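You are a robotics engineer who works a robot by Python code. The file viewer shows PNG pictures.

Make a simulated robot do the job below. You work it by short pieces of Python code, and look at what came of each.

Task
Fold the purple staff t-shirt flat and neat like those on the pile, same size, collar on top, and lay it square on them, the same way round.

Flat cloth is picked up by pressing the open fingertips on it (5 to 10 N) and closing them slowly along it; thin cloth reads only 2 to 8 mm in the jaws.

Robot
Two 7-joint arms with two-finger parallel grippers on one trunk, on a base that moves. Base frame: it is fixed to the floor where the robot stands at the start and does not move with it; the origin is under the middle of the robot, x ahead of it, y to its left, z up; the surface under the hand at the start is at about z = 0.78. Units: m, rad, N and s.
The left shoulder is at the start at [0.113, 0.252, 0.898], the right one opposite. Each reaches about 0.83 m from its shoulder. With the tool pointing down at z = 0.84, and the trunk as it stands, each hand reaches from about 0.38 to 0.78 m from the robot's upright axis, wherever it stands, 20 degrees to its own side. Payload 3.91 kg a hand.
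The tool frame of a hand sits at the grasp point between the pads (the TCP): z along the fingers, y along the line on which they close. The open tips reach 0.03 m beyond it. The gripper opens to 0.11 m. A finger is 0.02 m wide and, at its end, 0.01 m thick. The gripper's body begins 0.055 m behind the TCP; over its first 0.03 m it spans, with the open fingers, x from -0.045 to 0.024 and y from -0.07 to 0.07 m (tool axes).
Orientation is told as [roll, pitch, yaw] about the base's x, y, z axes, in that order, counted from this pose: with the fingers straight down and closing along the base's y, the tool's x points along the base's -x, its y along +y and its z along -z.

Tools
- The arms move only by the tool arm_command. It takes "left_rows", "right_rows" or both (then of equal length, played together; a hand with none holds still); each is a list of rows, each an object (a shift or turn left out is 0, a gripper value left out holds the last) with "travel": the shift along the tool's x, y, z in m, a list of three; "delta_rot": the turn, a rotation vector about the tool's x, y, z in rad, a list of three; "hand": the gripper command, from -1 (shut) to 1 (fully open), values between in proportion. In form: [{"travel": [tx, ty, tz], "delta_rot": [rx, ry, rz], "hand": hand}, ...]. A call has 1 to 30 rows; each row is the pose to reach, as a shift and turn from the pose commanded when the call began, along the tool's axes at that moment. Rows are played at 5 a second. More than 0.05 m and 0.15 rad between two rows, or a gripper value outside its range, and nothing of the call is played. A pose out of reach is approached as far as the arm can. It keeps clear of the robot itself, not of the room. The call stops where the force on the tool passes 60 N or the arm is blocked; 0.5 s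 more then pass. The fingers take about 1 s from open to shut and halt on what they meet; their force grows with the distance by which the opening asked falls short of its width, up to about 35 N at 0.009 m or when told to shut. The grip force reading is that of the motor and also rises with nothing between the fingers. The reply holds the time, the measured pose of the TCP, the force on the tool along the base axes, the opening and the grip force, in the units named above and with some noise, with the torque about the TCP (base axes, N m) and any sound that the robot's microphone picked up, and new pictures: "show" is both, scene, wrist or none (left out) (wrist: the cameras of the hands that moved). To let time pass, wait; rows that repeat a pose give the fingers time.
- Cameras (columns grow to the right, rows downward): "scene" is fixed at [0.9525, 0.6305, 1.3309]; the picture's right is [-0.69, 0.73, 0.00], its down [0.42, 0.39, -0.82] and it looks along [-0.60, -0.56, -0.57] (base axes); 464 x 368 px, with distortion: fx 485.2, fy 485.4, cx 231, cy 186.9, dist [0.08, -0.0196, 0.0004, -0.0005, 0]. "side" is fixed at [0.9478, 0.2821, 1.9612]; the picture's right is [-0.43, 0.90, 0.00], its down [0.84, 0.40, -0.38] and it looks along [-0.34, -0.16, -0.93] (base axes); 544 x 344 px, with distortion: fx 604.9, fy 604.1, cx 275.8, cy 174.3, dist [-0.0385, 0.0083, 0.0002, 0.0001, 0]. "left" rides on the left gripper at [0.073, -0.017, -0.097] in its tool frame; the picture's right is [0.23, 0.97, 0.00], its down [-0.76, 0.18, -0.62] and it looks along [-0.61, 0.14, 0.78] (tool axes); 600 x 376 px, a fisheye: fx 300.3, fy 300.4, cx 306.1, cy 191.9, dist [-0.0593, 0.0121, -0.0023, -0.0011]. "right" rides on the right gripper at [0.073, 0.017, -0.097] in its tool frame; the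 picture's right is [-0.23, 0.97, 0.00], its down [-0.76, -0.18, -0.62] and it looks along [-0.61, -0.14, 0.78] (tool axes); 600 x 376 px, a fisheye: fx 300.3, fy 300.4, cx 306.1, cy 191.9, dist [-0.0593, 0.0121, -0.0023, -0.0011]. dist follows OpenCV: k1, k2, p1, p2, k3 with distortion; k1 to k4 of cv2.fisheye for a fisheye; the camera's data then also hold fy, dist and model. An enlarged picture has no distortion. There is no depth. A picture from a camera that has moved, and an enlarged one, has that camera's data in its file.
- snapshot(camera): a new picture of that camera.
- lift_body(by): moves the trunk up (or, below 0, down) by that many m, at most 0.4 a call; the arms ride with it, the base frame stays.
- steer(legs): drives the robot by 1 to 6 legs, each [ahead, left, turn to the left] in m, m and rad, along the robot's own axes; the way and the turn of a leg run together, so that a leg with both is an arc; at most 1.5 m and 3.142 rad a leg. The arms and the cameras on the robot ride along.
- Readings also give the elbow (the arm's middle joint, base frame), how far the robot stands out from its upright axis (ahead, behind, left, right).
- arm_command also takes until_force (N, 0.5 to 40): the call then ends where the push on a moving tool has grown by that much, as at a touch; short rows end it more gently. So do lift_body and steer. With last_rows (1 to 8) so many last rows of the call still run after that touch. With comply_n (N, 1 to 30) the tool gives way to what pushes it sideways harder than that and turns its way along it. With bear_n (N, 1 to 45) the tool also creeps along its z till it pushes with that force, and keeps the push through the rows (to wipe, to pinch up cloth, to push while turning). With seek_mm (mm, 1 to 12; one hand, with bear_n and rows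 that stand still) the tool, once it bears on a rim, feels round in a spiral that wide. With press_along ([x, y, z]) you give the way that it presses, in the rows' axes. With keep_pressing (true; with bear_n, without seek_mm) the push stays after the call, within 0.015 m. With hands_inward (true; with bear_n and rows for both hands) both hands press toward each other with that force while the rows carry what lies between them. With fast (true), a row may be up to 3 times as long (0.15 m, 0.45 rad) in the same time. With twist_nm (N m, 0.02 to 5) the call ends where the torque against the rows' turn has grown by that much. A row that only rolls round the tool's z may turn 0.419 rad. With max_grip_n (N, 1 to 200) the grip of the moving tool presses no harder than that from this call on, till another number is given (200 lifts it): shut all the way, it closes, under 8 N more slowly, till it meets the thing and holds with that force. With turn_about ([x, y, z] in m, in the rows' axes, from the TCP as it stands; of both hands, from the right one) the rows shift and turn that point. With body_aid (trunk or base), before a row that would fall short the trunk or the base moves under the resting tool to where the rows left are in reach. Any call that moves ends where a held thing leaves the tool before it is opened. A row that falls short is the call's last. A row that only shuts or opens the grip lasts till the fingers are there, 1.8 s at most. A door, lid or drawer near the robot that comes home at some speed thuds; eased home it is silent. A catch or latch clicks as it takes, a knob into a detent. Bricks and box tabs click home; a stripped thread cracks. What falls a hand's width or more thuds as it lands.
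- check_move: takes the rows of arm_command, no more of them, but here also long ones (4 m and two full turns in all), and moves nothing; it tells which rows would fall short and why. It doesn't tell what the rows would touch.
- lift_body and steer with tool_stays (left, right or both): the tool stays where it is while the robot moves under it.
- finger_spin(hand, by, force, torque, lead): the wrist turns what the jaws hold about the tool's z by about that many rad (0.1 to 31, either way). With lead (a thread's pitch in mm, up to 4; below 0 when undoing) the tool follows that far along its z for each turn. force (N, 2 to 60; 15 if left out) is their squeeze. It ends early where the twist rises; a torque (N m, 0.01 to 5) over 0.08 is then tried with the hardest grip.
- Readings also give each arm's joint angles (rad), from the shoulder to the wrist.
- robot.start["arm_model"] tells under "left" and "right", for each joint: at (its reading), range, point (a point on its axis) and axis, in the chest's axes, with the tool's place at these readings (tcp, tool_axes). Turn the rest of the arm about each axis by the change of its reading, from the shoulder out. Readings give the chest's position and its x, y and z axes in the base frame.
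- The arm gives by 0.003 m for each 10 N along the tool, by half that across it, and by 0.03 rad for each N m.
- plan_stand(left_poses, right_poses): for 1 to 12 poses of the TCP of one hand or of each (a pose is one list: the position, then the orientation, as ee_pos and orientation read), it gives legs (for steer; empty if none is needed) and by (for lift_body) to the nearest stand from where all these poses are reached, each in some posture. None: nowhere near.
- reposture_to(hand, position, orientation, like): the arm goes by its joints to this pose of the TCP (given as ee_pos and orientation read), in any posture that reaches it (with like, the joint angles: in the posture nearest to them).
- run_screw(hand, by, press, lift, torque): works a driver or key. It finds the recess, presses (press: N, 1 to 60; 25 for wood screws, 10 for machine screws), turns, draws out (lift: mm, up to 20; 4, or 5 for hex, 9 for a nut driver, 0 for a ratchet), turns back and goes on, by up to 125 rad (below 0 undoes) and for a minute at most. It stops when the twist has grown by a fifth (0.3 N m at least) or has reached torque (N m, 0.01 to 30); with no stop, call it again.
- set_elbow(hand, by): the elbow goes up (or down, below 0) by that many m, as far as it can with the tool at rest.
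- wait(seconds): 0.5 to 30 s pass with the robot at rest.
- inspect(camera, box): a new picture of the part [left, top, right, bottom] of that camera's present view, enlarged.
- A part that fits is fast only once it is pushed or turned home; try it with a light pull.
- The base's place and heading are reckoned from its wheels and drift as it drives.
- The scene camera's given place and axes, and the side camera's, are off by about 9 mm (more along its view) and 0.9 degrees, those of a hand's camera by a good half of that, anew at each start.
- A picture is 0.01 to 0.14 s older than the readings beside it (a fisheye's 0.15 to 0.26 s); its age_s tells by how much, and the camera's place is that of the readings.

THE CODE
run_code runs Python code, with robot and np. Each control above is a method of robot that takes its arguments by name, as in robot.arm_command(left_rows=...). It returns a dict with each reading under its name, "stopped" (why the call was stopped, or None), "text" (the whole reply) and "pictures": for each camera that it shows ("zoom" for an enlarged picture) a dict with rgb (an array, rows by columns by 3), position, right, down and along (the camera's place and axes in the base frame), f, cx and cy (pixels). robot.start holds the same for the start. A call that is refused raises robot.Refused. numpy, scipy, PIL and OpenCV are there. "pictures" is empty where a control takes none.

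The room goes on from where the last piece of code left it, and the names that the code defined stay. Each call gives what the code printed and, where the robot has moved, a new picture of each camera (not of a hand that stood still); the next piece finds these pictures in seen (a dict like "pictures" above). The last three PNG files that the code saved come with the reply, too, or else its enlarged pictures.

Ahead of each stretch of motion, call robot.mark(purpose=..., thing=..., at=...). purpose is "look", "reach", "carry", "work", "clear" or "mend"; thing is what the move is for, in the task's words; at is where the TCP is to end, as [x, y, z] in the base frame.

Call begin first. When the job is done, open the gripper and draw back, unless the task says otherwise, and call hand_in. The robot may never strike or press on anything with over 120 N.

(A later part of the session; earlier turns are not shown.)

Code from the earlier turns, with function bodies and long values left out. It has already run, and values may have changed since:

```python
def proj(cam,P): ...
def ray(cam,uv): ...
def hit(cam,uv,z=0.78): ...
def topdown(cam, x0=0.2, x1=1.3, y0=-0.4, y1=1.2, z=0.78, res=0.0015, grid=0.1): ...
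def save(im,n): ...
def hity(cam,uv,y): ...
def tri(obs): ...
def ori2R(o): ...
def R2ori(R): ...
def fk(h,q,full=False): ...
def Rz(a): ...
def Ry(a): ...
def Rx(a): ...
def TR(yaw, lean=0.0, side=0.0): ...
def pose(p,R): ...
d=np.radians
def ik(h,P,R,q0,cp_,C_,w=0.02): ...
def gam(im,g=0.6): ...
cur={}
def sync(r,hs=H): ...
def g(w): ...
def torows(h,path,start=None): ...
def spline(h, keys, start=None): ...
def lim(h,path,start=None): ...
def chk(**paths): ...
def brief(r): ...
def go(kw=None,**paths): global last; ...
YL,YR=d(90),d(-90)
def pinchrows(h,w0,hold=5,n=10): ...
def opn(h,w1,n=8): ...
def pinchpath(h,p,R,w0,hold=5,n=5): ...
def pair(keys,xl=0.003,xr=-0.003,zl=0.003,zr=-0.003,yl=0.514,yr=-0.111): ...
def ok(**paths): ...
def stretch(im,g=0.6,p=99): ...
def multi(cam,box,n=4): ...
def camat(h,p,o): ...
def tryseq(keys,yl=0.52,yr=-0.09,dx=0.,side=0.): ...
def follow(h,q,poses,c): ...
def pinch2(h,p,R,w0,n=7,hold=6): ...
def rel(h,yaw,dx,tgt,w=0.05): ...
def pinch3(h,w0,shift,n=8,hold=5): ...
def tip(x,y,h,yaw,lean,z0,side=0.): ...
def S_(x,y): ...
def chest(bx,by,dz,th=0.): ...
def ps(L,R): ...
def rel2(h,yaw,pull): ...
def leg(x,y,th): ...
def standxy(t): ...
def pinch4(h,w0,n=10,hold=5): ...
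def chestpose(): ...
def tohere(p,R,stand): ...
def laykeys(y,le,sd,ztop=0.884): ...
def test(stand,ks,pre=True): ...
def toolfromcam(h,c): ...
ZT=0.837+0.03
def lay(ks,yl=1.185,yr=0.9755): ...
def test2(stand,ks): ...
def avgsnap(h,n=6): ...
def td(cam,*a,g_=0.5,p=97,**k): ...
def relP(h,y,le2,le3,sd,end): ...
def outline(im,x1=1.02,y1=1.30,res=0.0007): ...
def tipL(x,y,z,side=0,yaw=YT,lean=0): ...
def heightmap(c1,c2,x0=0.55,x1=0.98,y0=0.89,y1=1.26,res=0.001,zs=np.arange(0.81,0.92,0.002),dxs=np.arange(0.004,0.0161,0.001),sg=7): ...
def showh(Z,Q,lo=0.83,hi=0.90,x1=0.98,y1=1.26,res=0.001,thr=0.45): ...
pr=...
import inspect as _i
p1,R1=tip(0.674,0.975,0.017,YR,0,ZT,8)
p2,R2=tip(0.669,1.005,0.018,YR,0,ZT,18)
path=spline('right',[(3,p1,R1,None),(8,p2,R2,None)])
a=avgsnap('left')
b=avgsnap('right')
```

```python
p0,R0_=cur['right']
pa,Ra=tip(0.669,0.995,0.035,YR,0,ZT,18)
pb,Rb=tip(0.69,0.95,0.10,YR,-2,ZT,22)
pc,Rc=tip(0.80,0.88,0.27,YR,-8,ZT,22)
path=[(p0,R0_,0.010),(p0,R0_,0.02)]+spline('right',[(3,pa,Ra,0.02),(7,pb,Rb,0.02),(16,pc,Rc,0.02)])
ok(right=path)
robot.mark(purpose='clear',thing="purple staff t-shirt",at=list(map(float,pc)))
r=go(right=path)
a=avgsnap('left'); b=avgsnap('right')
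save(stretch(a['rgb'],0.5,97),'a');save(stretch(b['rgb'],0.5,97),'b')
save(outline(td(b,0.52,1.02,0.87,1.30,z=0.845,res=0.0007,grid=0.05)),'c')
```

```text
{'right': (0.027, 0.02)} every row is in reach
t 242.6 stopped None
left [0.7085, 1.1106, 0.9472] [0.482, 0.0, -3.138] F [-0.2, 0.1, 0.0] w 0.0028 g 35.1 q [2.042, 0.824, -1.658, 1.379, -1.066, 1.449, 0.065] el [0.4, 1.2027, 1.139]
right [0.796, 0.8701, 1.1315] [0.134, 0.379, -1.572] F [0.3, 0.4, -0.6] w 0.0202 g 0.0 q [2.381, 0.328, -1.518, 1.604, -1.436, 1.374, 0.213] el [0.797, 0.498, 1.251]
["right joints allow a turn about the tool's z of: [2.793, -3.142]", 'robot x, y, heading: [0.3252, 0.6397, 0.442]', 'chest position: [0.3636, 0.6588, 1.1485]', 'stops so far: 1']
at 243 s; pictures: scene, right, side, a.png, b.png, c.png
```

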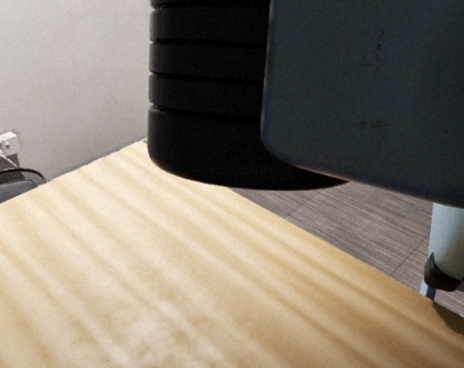

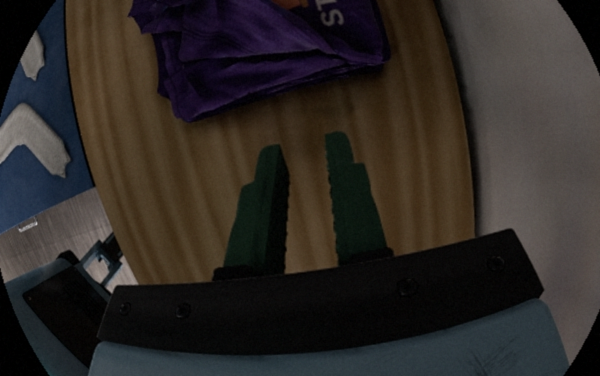

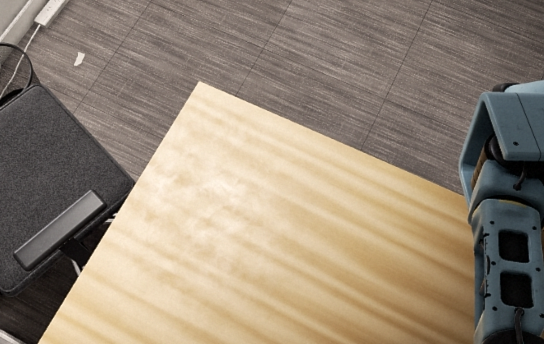

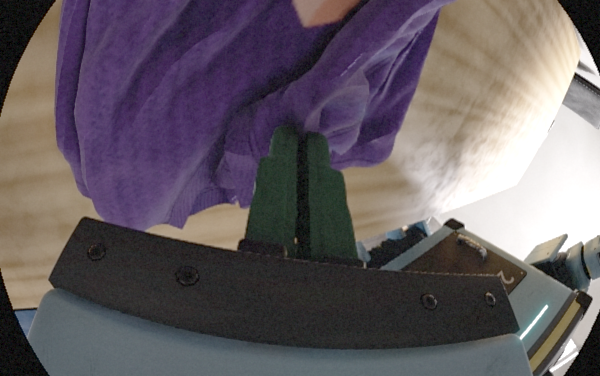

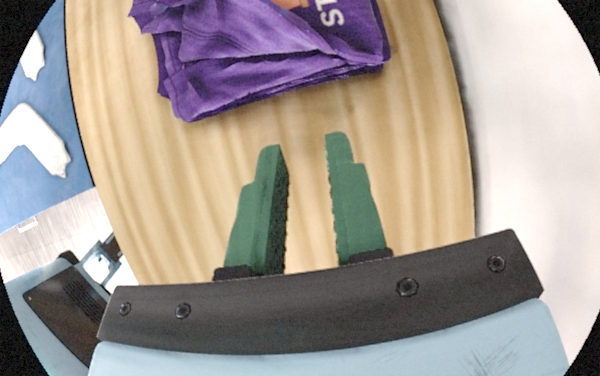

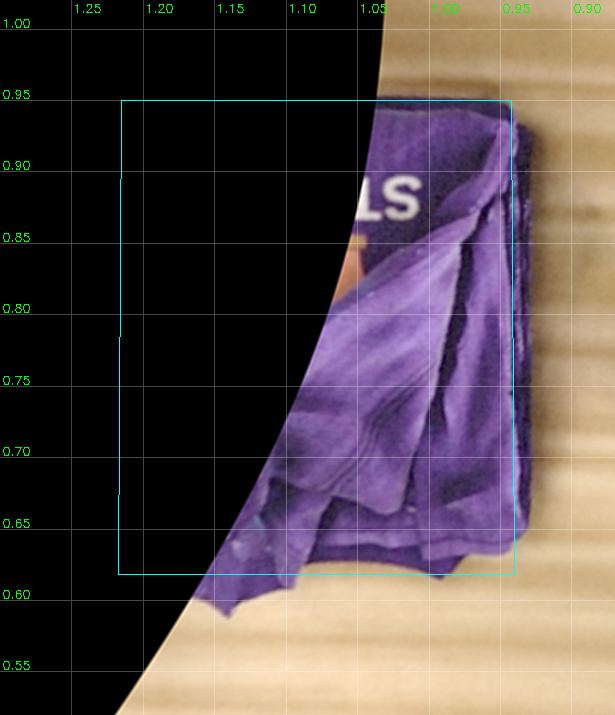

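```python
zb=multi('right',[110,0,400,150],6); save(stretch(zb['rgb'],0.5,97),'b')
za=multi('left',[150,0,470,220],6); save(stretch(za['rgb'],0.5,97),'a')
print(zb['rgb'].shape,za['rgb'].shape)
```

```text
(600, 600, 3) (600, 600, 3)
at 243 s; pictures: b.png, a.png
```

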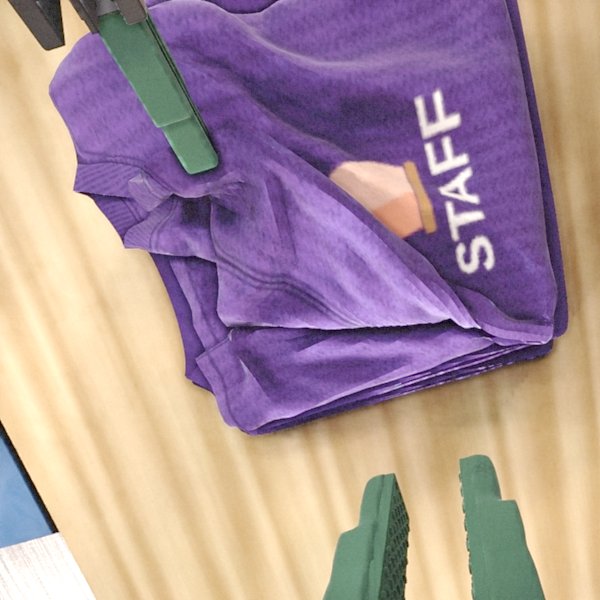

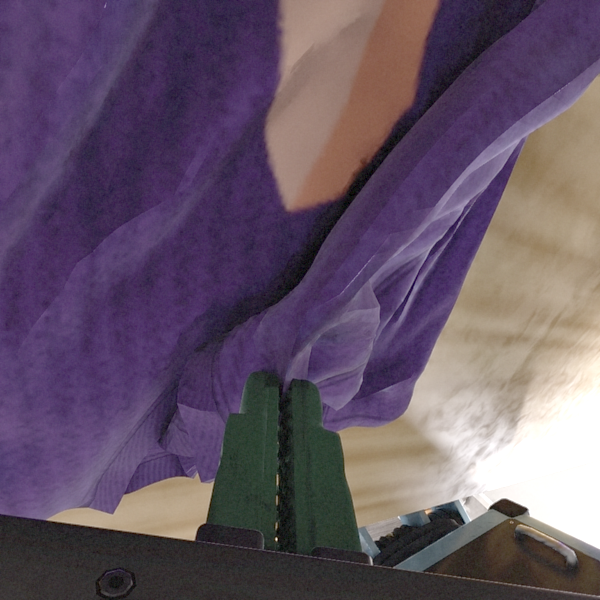

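```python
k1=tipL(0.685,1.092,0.892,-10)
k2=tipL(0.668,1.072,0.880,4)
k3=tipL(0.66,1.02,0.882,22)
path=spline('left',[(4,*k1,None),(7,*k2,None),(13,*k3,None)])
ok(left=path)
robot.mark(purpose='mend',thing="purple staff t-shirt: lay the right shoulder back with its sleeve under",at=list(map(float,k3[0])))
r=go(left=path)
zb=multi('right',[110,0,400,150],6); save(stretch(zb['rgb'],0.5,97),'b')
za=multi('left',[150,0,470,220],6); save(stretch(za['rgb'],0.5,97),'a')
```

```text
{'left': (0.013, 0.081)} every row is in reach
t 245.7 stopped None
left [0.6603, 1.0106, 0.908] [-0.391, -0.003, -3.135] F [-0.4, 0.5, 0.1] w 0.0025 g 34.9 q [2.211, 0.567, -1.953, 2.004, -1.766, 1.578, 1.0] el [0.4699, 1.1601, 1.18]
right [0.7959, 0.87, 1.1312] [0.134, 0.379, -1.572] F [0.2, 0.3, -0.5] w 0.0202 g 0.0 q [2.396, 0.33, -1.538, 1.606, -1.424, 1.36, 0.211] el [0.7962, 0.497, 1.2548]
["left joints allow a turn about the tool's z of: [4.014, -2.094]", 'robot x, y, heading: [0.3252, 0.6396, 0.442]', 'chest position: [0.3636, 0.6588, 1.148]', 'stops so far: 1']
at 246 s; pictures: scene, left, side, b.png, a.png
```

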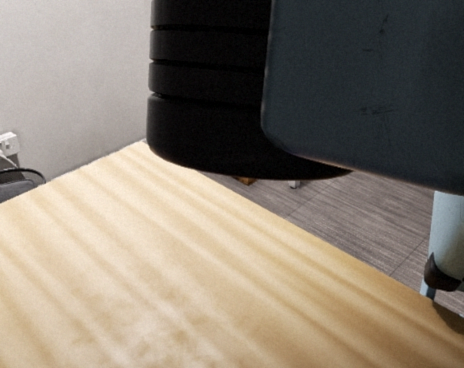

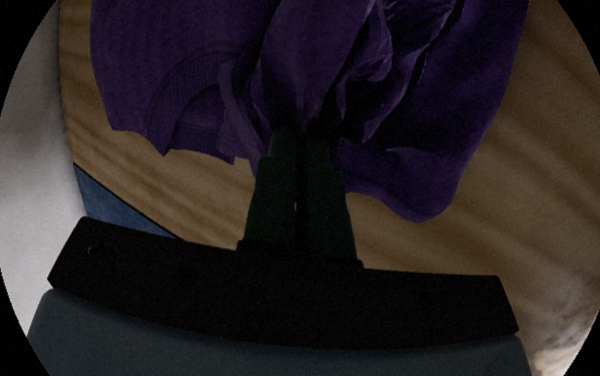

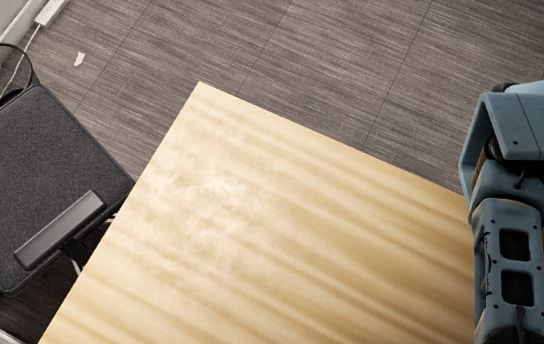

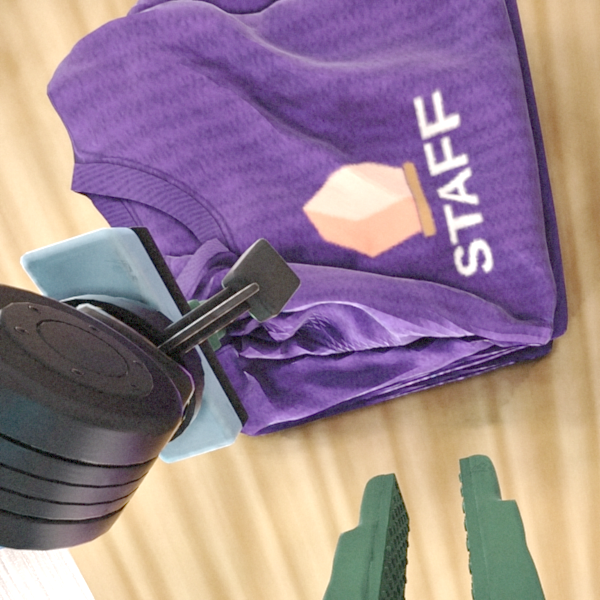

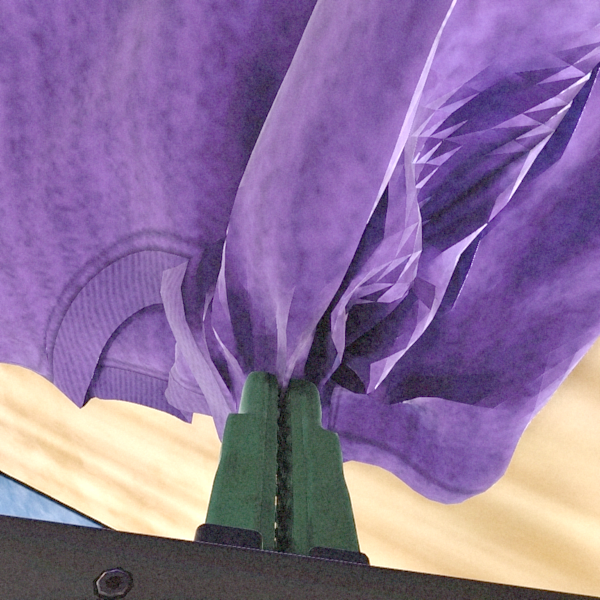

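```python
k1=tipL(0.655,0.988,0.884,28)
k2=tipL(0.650,0.963,0.870,32)
path=spline('left',[(4,*k1,None),(9,*k2,None)])
ok(left=path)
robot.mark(purpose='mend',thing="purple staff t-shirt: lay the right shoulder back with its sleeve under",at=list(map(float,k2[0])))
r=go(left=path)
zb=multi('right',[110,0,400,150],6); save(stretch(zb['rgb'],0.5,97),'b')
za=multi('left',[150,0,470,220],6); save(stretch(za['rgb'],0.5,97),'a')
a=avgsnap('left')
save(outline(td(a,0.52,1.02,0.87,1.30,z=0.855,res=0.0007,grid=0.05)),'c')
```

```text
{'left': (0.01, 0.026)} every row is in reach
t 248.6 stopped None
left [0.6508, 0.948, 0.8936] [-0.564, -0.002, -3.137] F [0.0, 0.3, 0.2] w 0.0025 g 34.7 q [2.182, 0.318, -1.997, 2.019, -1.782, 1.707, 1.264] el [0.53, 1.1031, 1.1749]
right [0.796, 0.8698, 1.1312] [0.134, 0.379, -1.572] F [0.2, 0.3, -0.4] w 0.0202 g 0.1 q [2.395, 0.33, -1.539, 1.606, -1.424, 1.358, 0.213] el [0.7962, 0.497, 1.2548]
["left joints allow a turn about the tool's z of: [4.189, -1.745]", 'robot x, y, heading: [0.3252, 0.6396, 0.442]', 'chest position: [0.3639, 0.6587, 1.1486]', 'stops so far: 1']
at 249 s; pictures: scene, left, side, b.png, a.png, c.png
```

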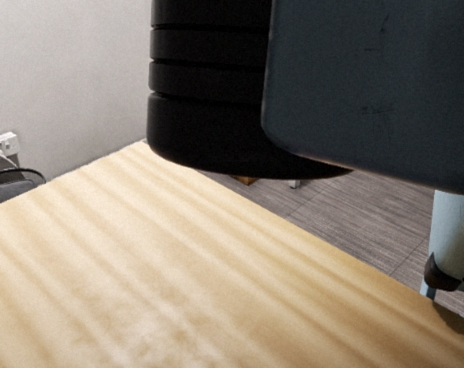

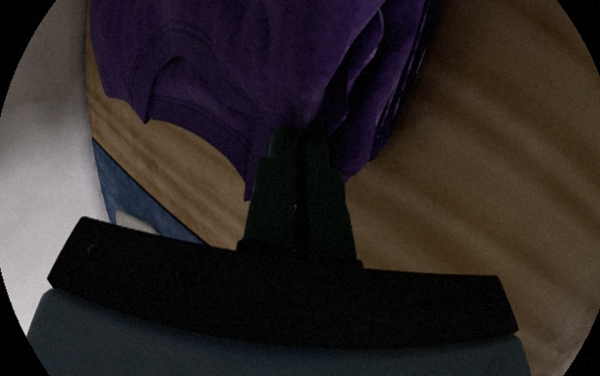

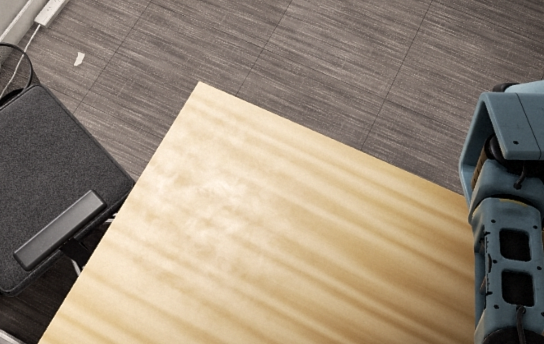

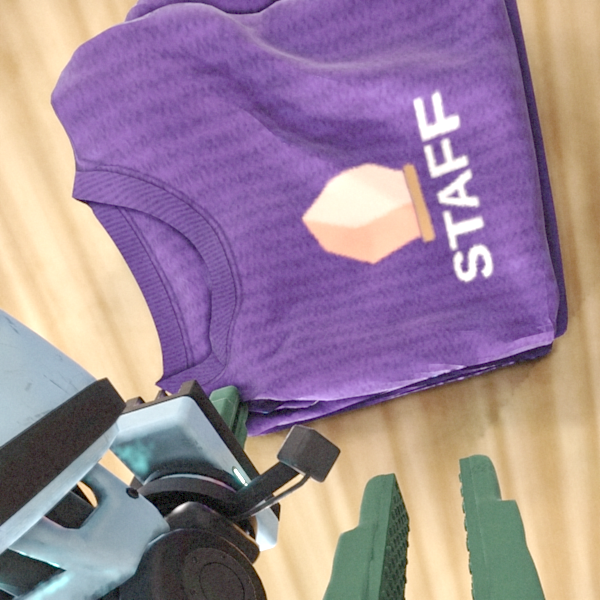

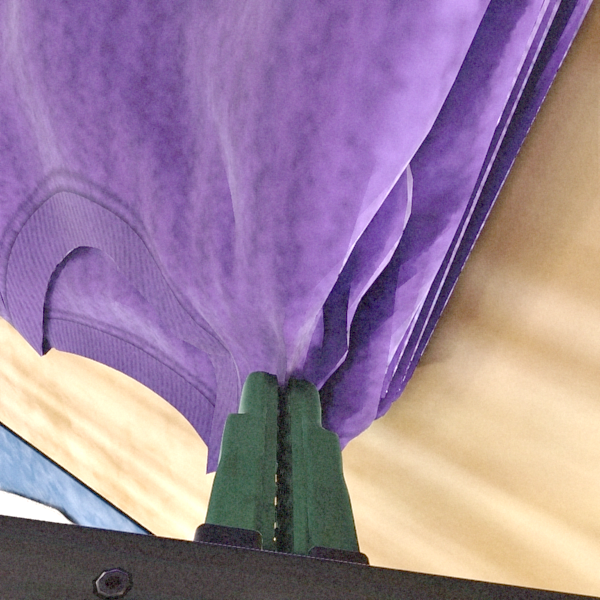

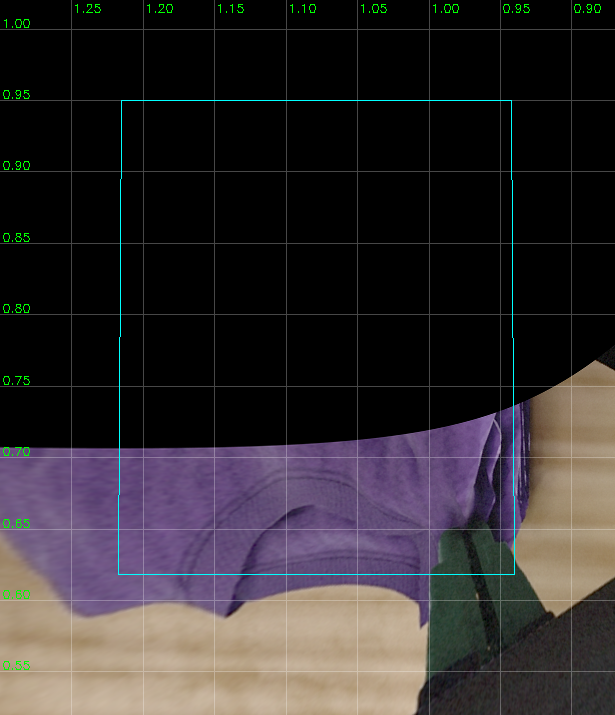

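```python
p0,R0_=cur['left']
k1=tipL(0.648,0.945,0.898,32)
k2=tipL(0.68,0.97,1.0,26,d(-160),0)
k3=tipL(0.78,1.12,1.17,10,d(-90),-5)
path=[(p0,R0_,0.010),(p0,R0_,0.02)]+spline('left',[(3,*k1,0.02),(9,*k2,0.02),(21,*k3,0.02)])
ok(left=path)
# distance between hands on the way
pr=cur['right'][0]
print([round(float(np.linalg.norm(p[0]-pr)),3) for p in path])
print(k3)
```

```text
{'left': (0.024, 0.105)} left hand would fall short: row 12, 13, 14, 15, 16, 17, 18, 19, 20, 21, 22, 23 (row 12: the arm would meet the other arm; short by 0.014 m and 0.087 rad; another posture of the arm reaches the last pose; with body_aid the robot looks for a place from which the rows are in reach)
Traceback (most recent call last):
  File "code94", line 6, in <module>
    ok(left=path)
    ~~^^^^^^^^^^^
  File "code21", line 5, in ok
    assert t.startswith('every row') and all(a<=0.05 and b<=0.15 for a,b in l.values())
           ^^^^^^^^^^^^^^^^^^^^^^^^^^^^^^^^^^^^^^^^^^^^^^^^^^^^^^^^^^^^^^^^^^^^^^^^^^^^
AssertionError
at 249 s; pictures: scene, side
```

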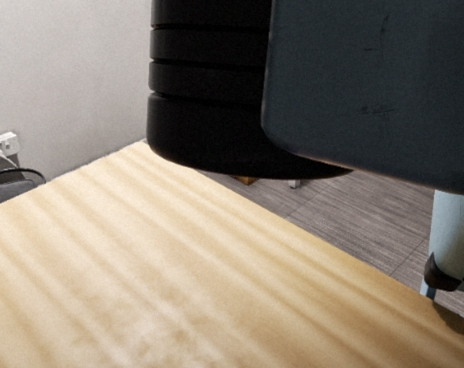

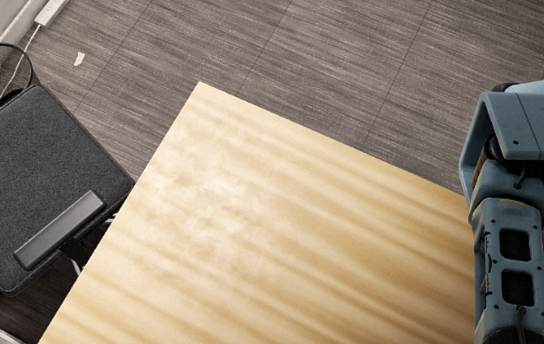

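```python
p0,R0_=cur['left']
k1=tipL(0.648,0.948,0.90,32)
k2=tipL(0.655,1.03,0.985,18,d(-170),0)
k3=tipL(0.77,1.16,1.16,3,d(-90),-5)
path=[(p0,R0_,0.010),(p0,R0_,0.02)]+spline('left',[(3,*k1,0.02),(9,*k2,0.02),(21,*k3,0.02)])
try: ok(left=path)
except AssertionError: print('no')
pr=cur['right'][0]
print([round(float(np.linalg.norm(p[0]-pr)),3) for p in path])
def campos(p,R,h):
    return p+R@np.array([0.073,-0.017 if h=='left' else 0.017,-0.097])
cr=campos(*cur['right'],'right');print(cr)
print([round(float(np.linalg.norm(campos(p[0],p[1],'left')-cr)),3) for p in path])
```

```text
{'left': (0.025, 0.119)} every row is in reach
[0.291, 0.291, 0.282, 0.273, 0.264, 0.255, 0.248, 0.242, 0.24, 0.24, 0.24, 0.24, 0.241, 0.242, 0.244, 0.247, 0.251, 0.256, 0.262, 0.269, 0.277, 0.286, 0.296]
[0.79915957 0.89968608 1.25314634]
[0.277, 0.277, 0.269, 0.26, 0.249, 0.235, 0.221, 0.209, 0.201, 0.198, 0.197, 0.202, 0.21, 0.22, 0.233, 0.246, 0.26, 0.274, 0.288, 0.301, 0.313, 0.324, 0.334]
at 249 s; pictures: scene, side
```

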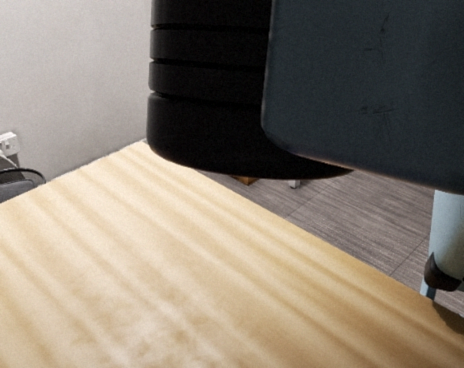

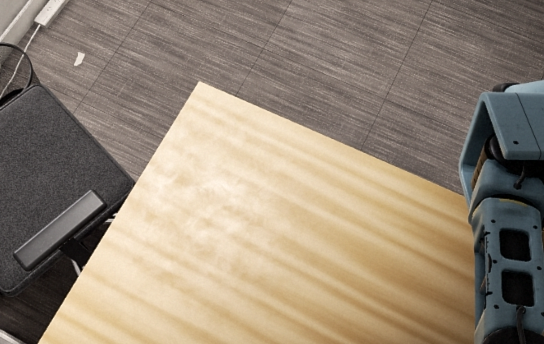

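```python
robot.mark(purpose='clear',thing="purple staff t-shirt",at=list(map(float,k3[0])))
r=go(left=path)
zb=multi('right',[110,0,400,150],6); save(stretch(zb['rgb'],0.5,97),'b')
a=avgsnap('left',8)
save(stretch(a['rgb'],0.5,97),'a')
save(outline(td(a,0.52,1.02,0.87,1.30,z=0.85,res=0.0007,grid=0.05)),'c')
```

```text
t 259.0 stopped None
left [0.7681, 1.1583, 1.1885] [0.084, 0.057, -1.565] F [-0.1, 0.1, 0.2] w 0.0204 g 0.0 q [2.531, 0.501, -1.751, 0.979, -1.306, 1.782, 1.602] el [0.4601, 1.1319, 1.279]
right [0.796, 0.87, 1.1311] [0.134, 0.379, -1.572] F [-0.1, 0.4, -0.2] w 0.0202 g 0.0 q [2.398, 0.33, -1.538, 1.604, -1.422, 1.36, 0.211] el [0.796, 0.497, 1.2539]
["left joints allow a turn about the tool's z of: [4.538, -1.396]", 'robot x, y, heading: [0.3252, 0.6397, 0.442]', 'chest position: [0.3641, 0.659, 1.1475]', 'stops so far: 1']
at 259 s; pictures: scene, left, side, b.png, a.png, c.png
```

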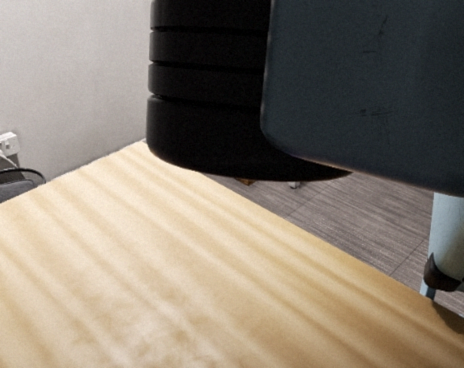

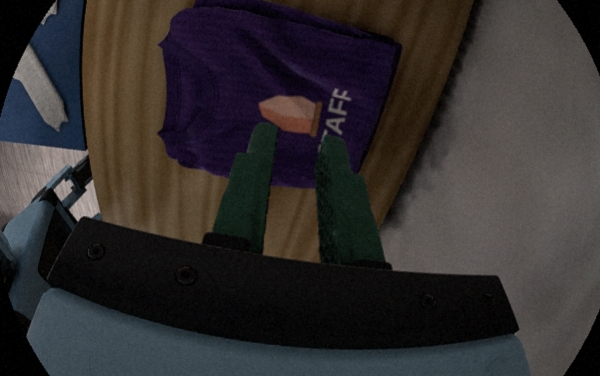

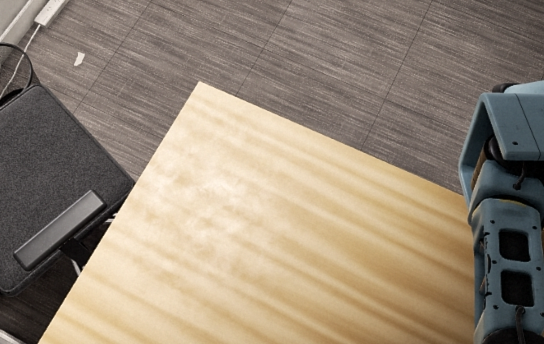

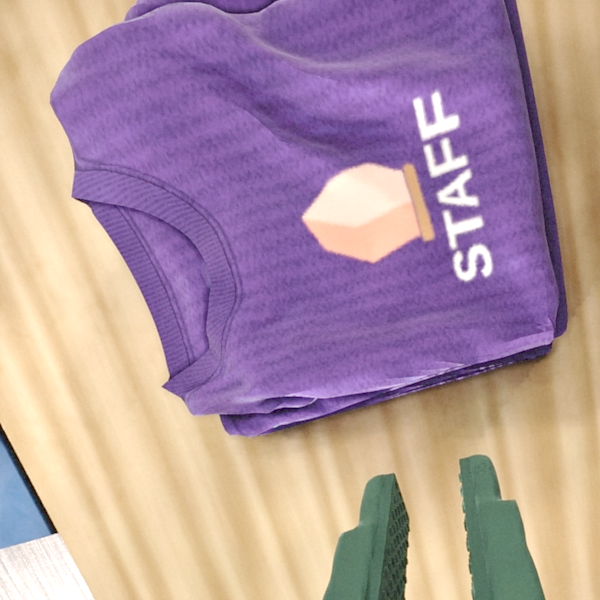

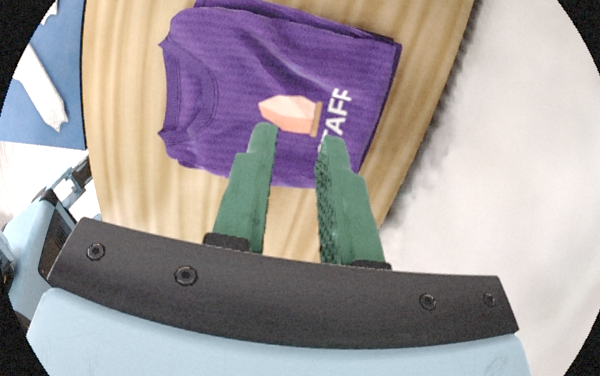

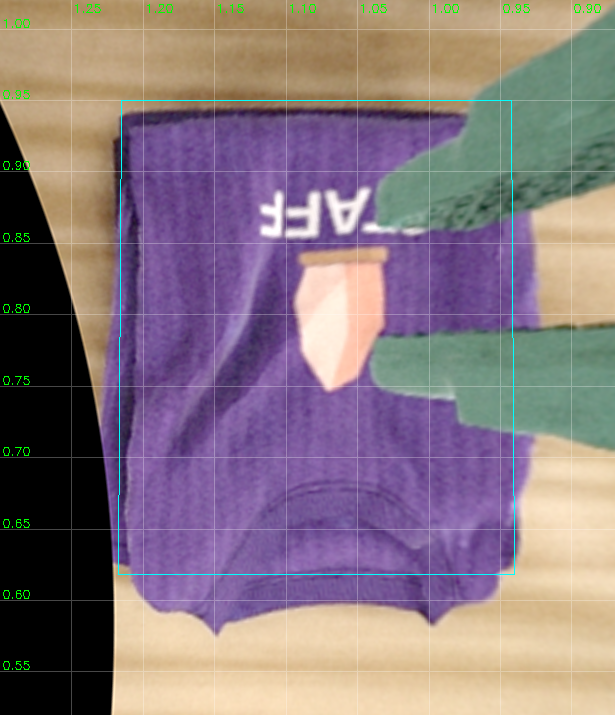

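```python
za=multi('left',[130,0,430,210],8); save(stretch(za['rgb'],0.5,97),'a')
zb=multi('right',[90,0,420,140],8)
save(outline(td(za,0.52,1.02,0.87,1.30,z=0.852,res=0.0007,grid=0.05)),'c')
save(outline(td(zb,0.52,1.02,0.87,1.30,z=0.852,res=0.0007,grid=0.05)),'b')
```

```text
at 259 s; pictures: a.png, c.png, b.png
```

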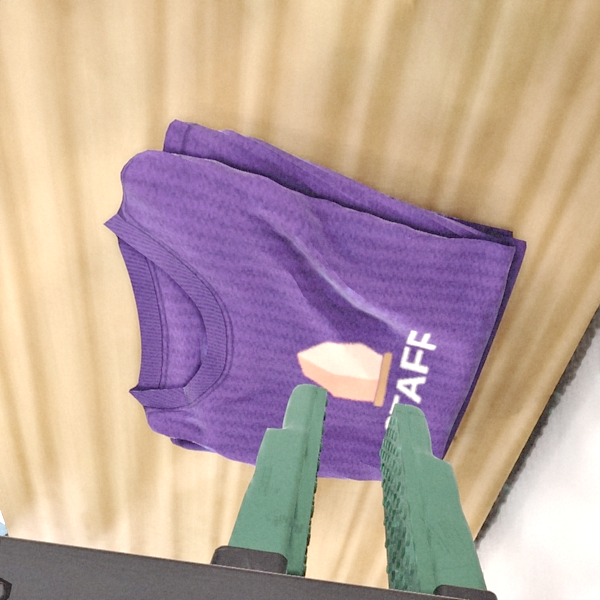

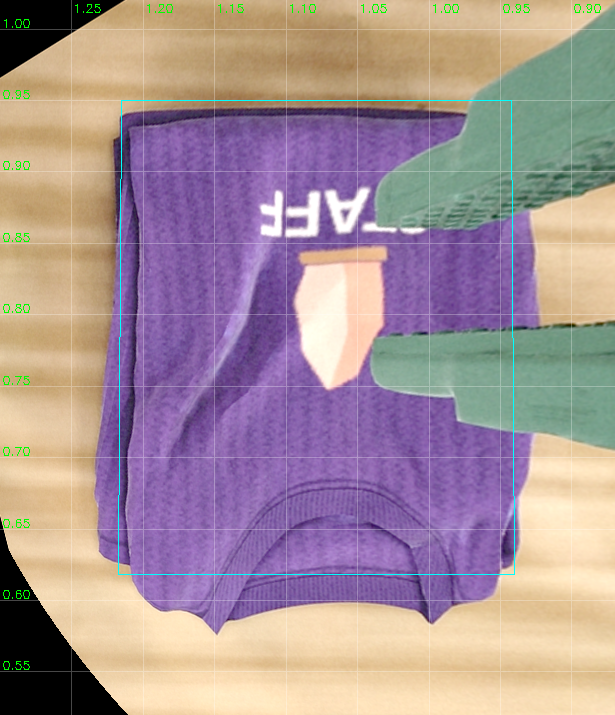

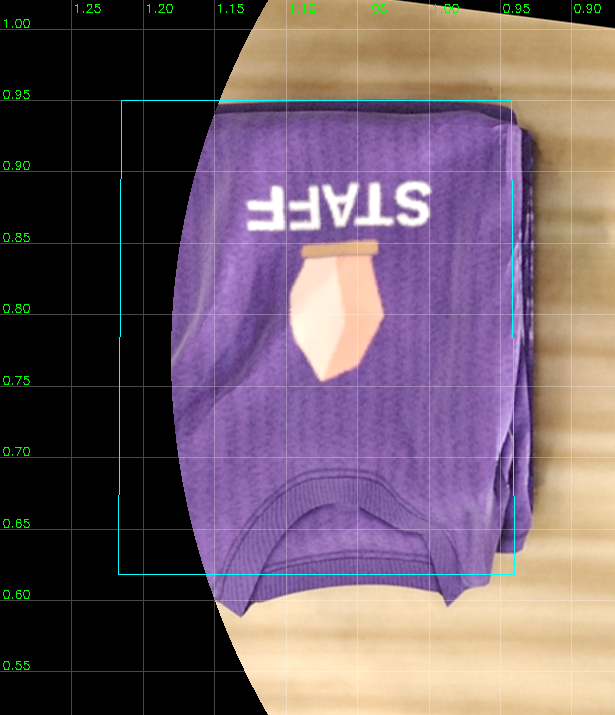

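```python
zb2=multi('right',[110,0,400,150],10)
za2=multi('left',[130,0,430,210],10)
Z,Q=heightmap(za2,zb2,dxs=np.arange(0.002,0.0141,0.001))
save(showh(Z,Q),'h')
m=Q>0.55
print(np.percentile(Z[m],[5,25,50,75,95,99]))
```

```text
[0.812 0.83  0.85  0.856 0.898 0.918]
at 259 s; pictures: h.png
```

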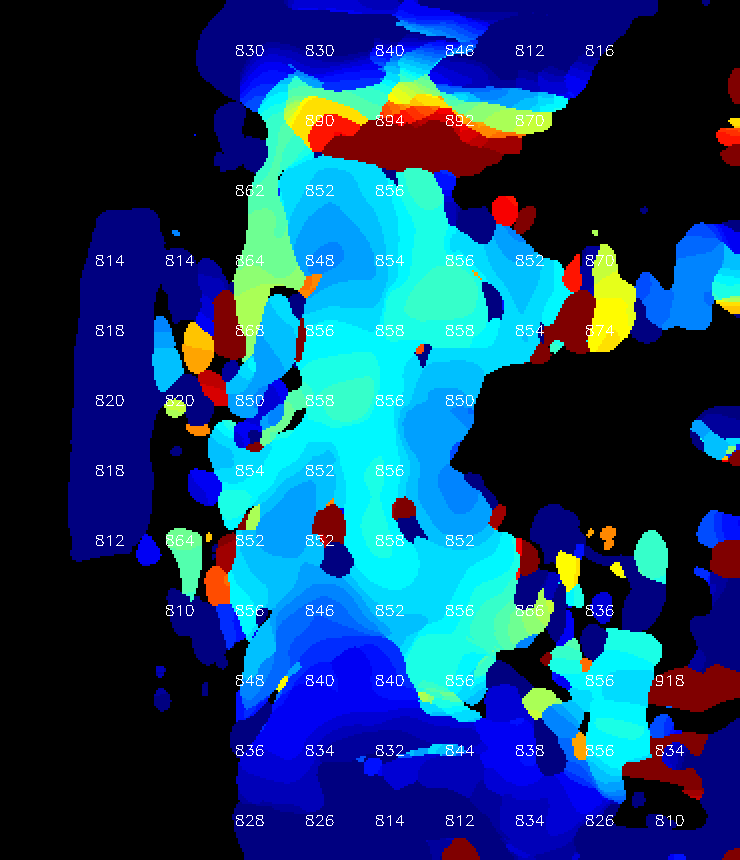

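```python
z1=multi('right',[190,40,400,130],10); save(stretch(z1['rgb'],0.5,90),'b')
z2=multi('left',[150,120,340,200],10); save(stretch(z2['rgb'],0.5,90),'a')
z3=multi('left',[190,0,400,100],10); save(stretch(z3['rgb'],0.5,90),'c')
print(z1['position'],z2['position'])
```

```text
[0.7985 0.9023 1.2489] [0.7433 1.2251 1.2875]
at 259 s; pictures: b.png, a.png, c.png
```

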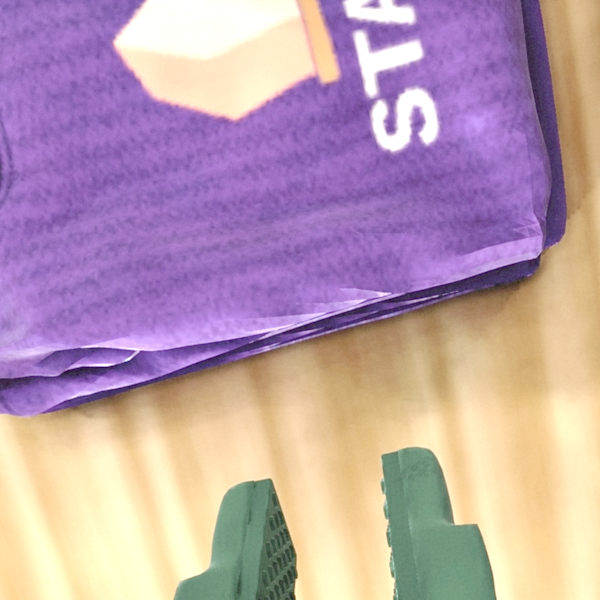

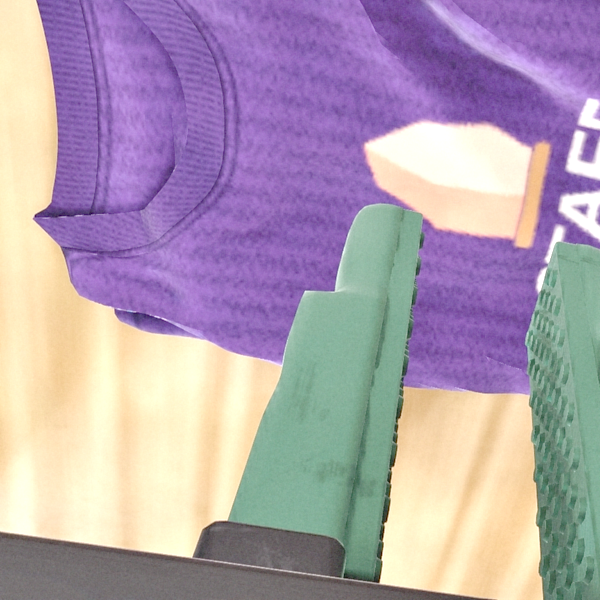

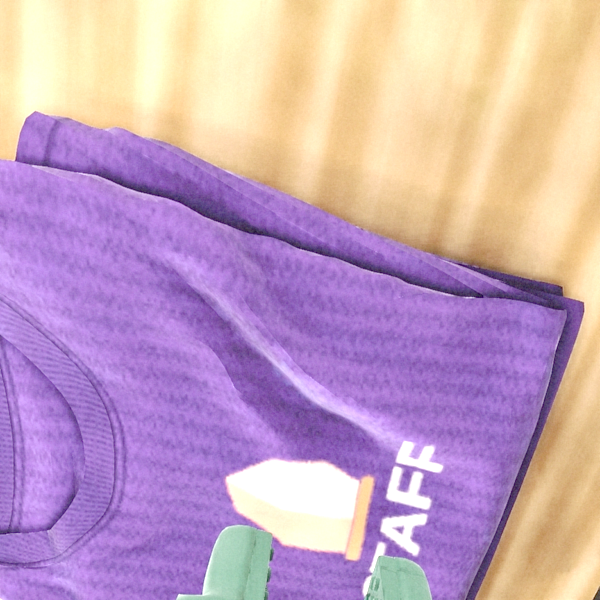

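```python
YLp=d(-112)
def Lp(z): return tipL(0.797,1.133,z,-8,YLp,0)
def Rp(z): return tipL(0.79,0.966,z,14,YR,0)
pl=spline('left',[(12,*Lp(0.888),0.06)])
prr=spline('right',[(12,*Rp(0.890),0.075)])
pl2=spline('left',[(3,*Lp(0.845),0.06)],start=Lp(0.888))
pr2=spline('right',[(3,*Rp(0.847),0.075)],start=Rp(0.890))
try: ok(left=pl+pl2,right=prr+pr2)
except AssertionError: print('no')
cl=campos(*Lp(0.845),'left');cr=campos(*Rp(0.847),'right');print(cl,cr,Lp(0.845)[0],Rp(0.847)[0])
# right camera in left tool frame
print(Lp(0.845)[1].T@(cr-Lp(0.845)[0]))
```

```text
{'left': (0.023, 0.036), 'right': (0.019, 0.016)} every row is in reach
[0.80858416 1.22400704 0.9604579 ] [0.807      1.00610751 0.98788786] [0.797      1.13717519 0.87470804] [0.79       0.95874234 0.87610887]
[-0.13119973  0.06379348 -0.09383726]
at 259 s; pictures: scene, side
```

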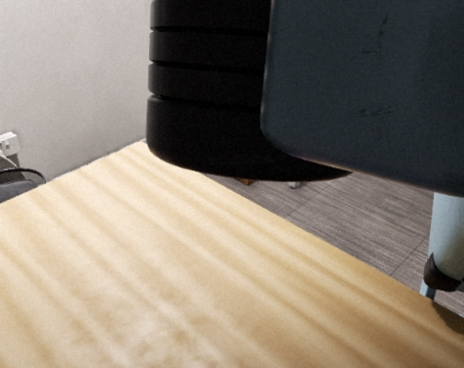

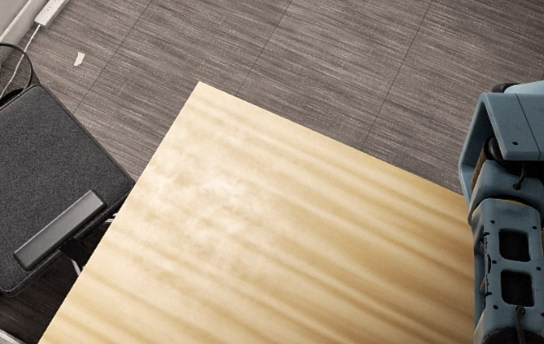

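```python
robot.mark(purpose='work',thing="purple staff t-shirt: pat it flat",at=list(map(float,Lp(0.845)[0])))
r=go(left=pl,right=prr)
pl2=spline('left',[(6,*Lp(0.845),0.06)])
pr2=spline('right',[(6,*Rp(0.847),0.075)])
r=go(dict(until_force=6),left=pl2,right=pr2)
a=avgsnap('left',4); b=avgsnap('right',4)
save(stretch(a['rgb'],0.5,97),'a');save(stretch(b['rgb'],0.5,97),'b')
```

```text
t 261.9 stopped None
left [0.7975, 1.1384, 0.9154] [0.044, -0.126, -1.953] F [-0.1, 0.1, 0.2] w 0.0594 g 0.1 q [2.059, 0.492, -1.766, 0.983, -1.314, 1.435, 1.21] el [0.493, 1.1449, 1.143]
right [0.7899, 0.959, 0.9157] [-0.001, 0.237, -1.569] F [-0.3, 0.0, 0.0] w 0.0748 g 0.0 q [2.032, 0.002, -1.702, 1.182, -1.531, 1.211, 0.051] el [0.7761, 0.608, 1.1361]
["left joints allow a turn about the tool's z of: [4.189, -1.745]", "right joints allow a turn about the tool's z of: [2.967, -2.967]", 'robot x, y, heading: [0.3253, 0.6397, 0.442]', 'chest position: [0.3636, 0.6588, 1.149]', 'stops so far: 1']
t 264.1 stopped stopped in row 6 (left hand): the force on the tool changed by as much as was asked; the commanded pose now lies on the row's line, as far along as the tool got
left [0.7968, 1.139, 0.8867] [0.042, -0.124, -1.951] F [0.0, 0.4, 3.1] w 0.0594 g 0.0 q [2.011, 0.482, -1.772, 0.96, -1.332, 1.393, 1.197] el [0.495, 1.1419, 1.1281]
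right [0.79, 0.9579, 0.8833] [-0.001, 0.239, -1.569] F [0.1, 0.0, 0.6] w 0.0748 g 0.1 q [1.981, -0.005, -1.73, 1.164, -1.566, 1.168, 0.047] el [0.774, 0.6089, 1.118]
["left joints allow a turn about the tool's z of: [4.189, -1.745]", "right joints allow a turn about the tool's z of: [2.967, -2.967]", 'robot x, y, heading: [0.3252, 0.6397, 0.442]', 'chest position: [0.3633, 0.6584, 1.1489]', 'stops so far: 1', "stopped in row 6 (left hand): the force on the tool changed by as much as was asked; the commanded pose now lies on the row's line, as far along as the tool got"]
at 264 s; pictures: scene, right, left, side, a.png, b.png
```

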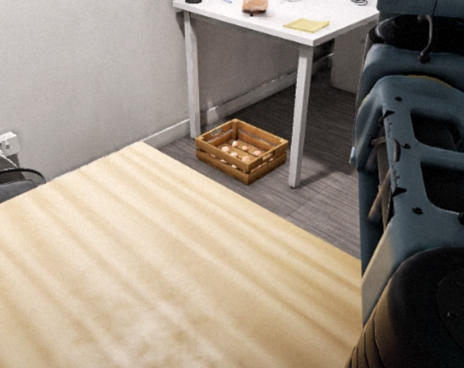

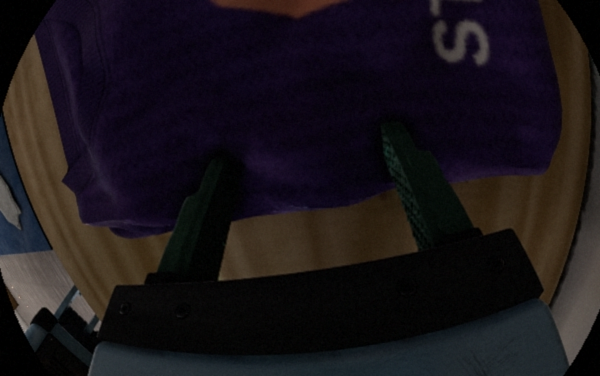

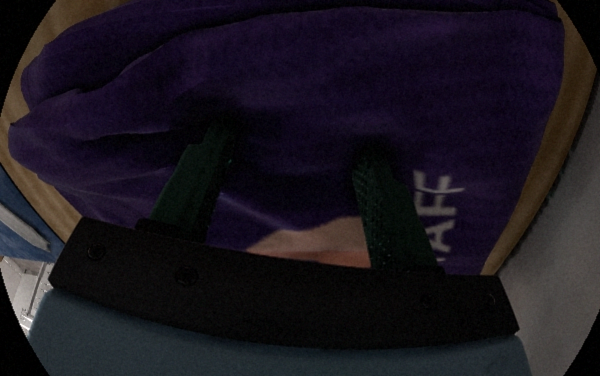

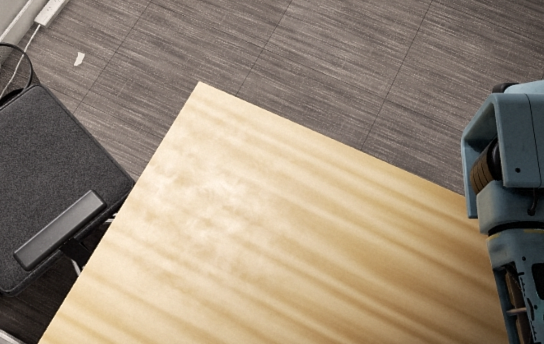

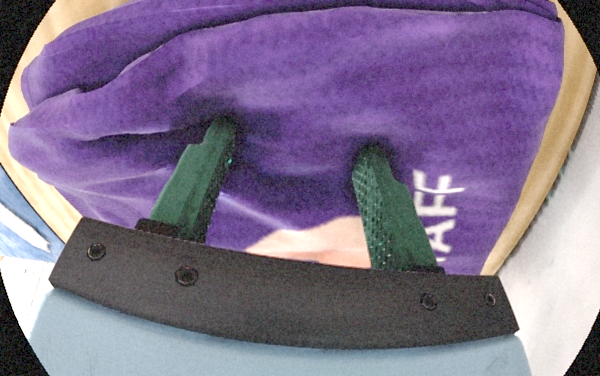

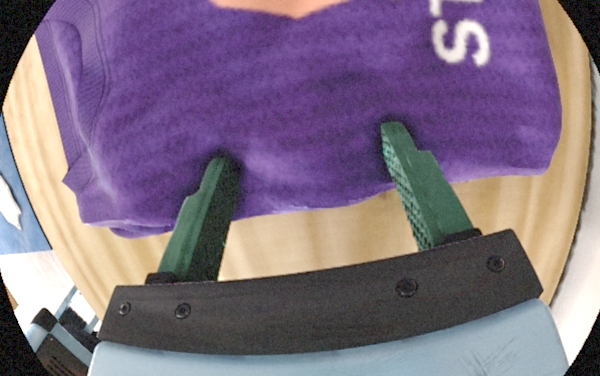

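```python
pr3=spline('right',[(2,*Rp(0.844),0.075)])
r=go(dict(until_force=5),right=pr3)
kL=tipL(0.77,1.16,1.16,3,d(-90),-5)
kR=tip(0.80,0.88,0.27,YR,-8,ZT,22)
pl=spline('left',[(3,*Lp(0.89),0.06),(13,*kL,0.11)])
prr=spline('right',[(3,*Rp(0.89),0.075),(13,*kR,0.11)])
ok(left=pl,right=prr)
robot.mark(purpose='clear',thing="purple staff t-shirt",at=list(map(float,kL[0])))
r=go(left=pl,right=prr)
zb3=multi('right',[110,0,400,150],10)
za3=multi('left',[130,0,430,210],10)
save(stretch(za3['rgb'],0.5,97),'a');save(stretch(zb3['rgb'],0.5,97),'b')
save(outline(td(za3,0.52,1.02,0.87,1.30,z=0.852,res=0.0007,grid=0.05)),'c')
```

```text
t 265.3 stopped stopped in row 2 (right hand): the force on the tool changed by as much as was asked; the commanded pose now lies on the row's line, as far along as the tool got
left [0.7966, 1.1391, 0.8871] [0.044, -0.124, -1.951] F [0.3, 0.2, 2.5] w 0.0594 g 0.0 q [2.012, 0.483, -1.772, 0.962, -1.332, 1.393, 1.196] el [0.495, 1.1429, 1.1281]
right [0.79, 0.9593, 0.8769] [-0.003, 0.239, -1.569] F [0.0, -0.8, 3.0] w 0.0745 g 0.0 q [1.969, -0.012, -1.733, 1.152, -1.571, 1.159, 0.04] el [0.7731, 0.6111, 1.1138]
["right joints allow a turn about the tool's z of: [2.967, -2.967]", 'robot x, y, heading: [0.3252, 0.6397, 0.442]', 'chest position: [0.3633, 0.6583, 1.1489]', 'stops so far: 1', "stopped in row 2 (right hand): the force on the tool changed by as much as was asked; the commanded pose now lies on the row's line, as far along as the tool got"]
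{'left': (0.039, 0.043), 'right': (0.031, 0.02)} every row is in reach
t 269.0 stopped None
left [0.7674, 1.1578, 1.1899] [0.091, 0.049, -1.571] F [-0.1, 0.2, 0.2] w 0.1095 g 0.0 q [2.519, 0.51, -1.724, 0.984, -1.316, 1.785, 1.6] el [0.4592, 1.1339, 1.2779]
right [0.7947, 0.8672, 1.1334] [0.141, 0.386, -1.576] F [0.1, 0.1, -0.4] w 0.1098 g 0.1 q [2.381, 0.339, -1.513, 1.623, -1.449, 1.374, 0.23] el [0.7981, 0.4951, 1.252]
["left joints allow a turn about the tool's z of: [4.538, -1.396]", "right joints allow a turn about the tool's z of: [2.793, -3.142]", 'robot x, y, heading: [0.3252, 0.6396, 0.442]', 'chest position: [0.3636, 0.6586, 1.1486]', 'stops so far: 1']
at 269 s; pictures: scene, right, left, side, a.png, b.png, c.png
```

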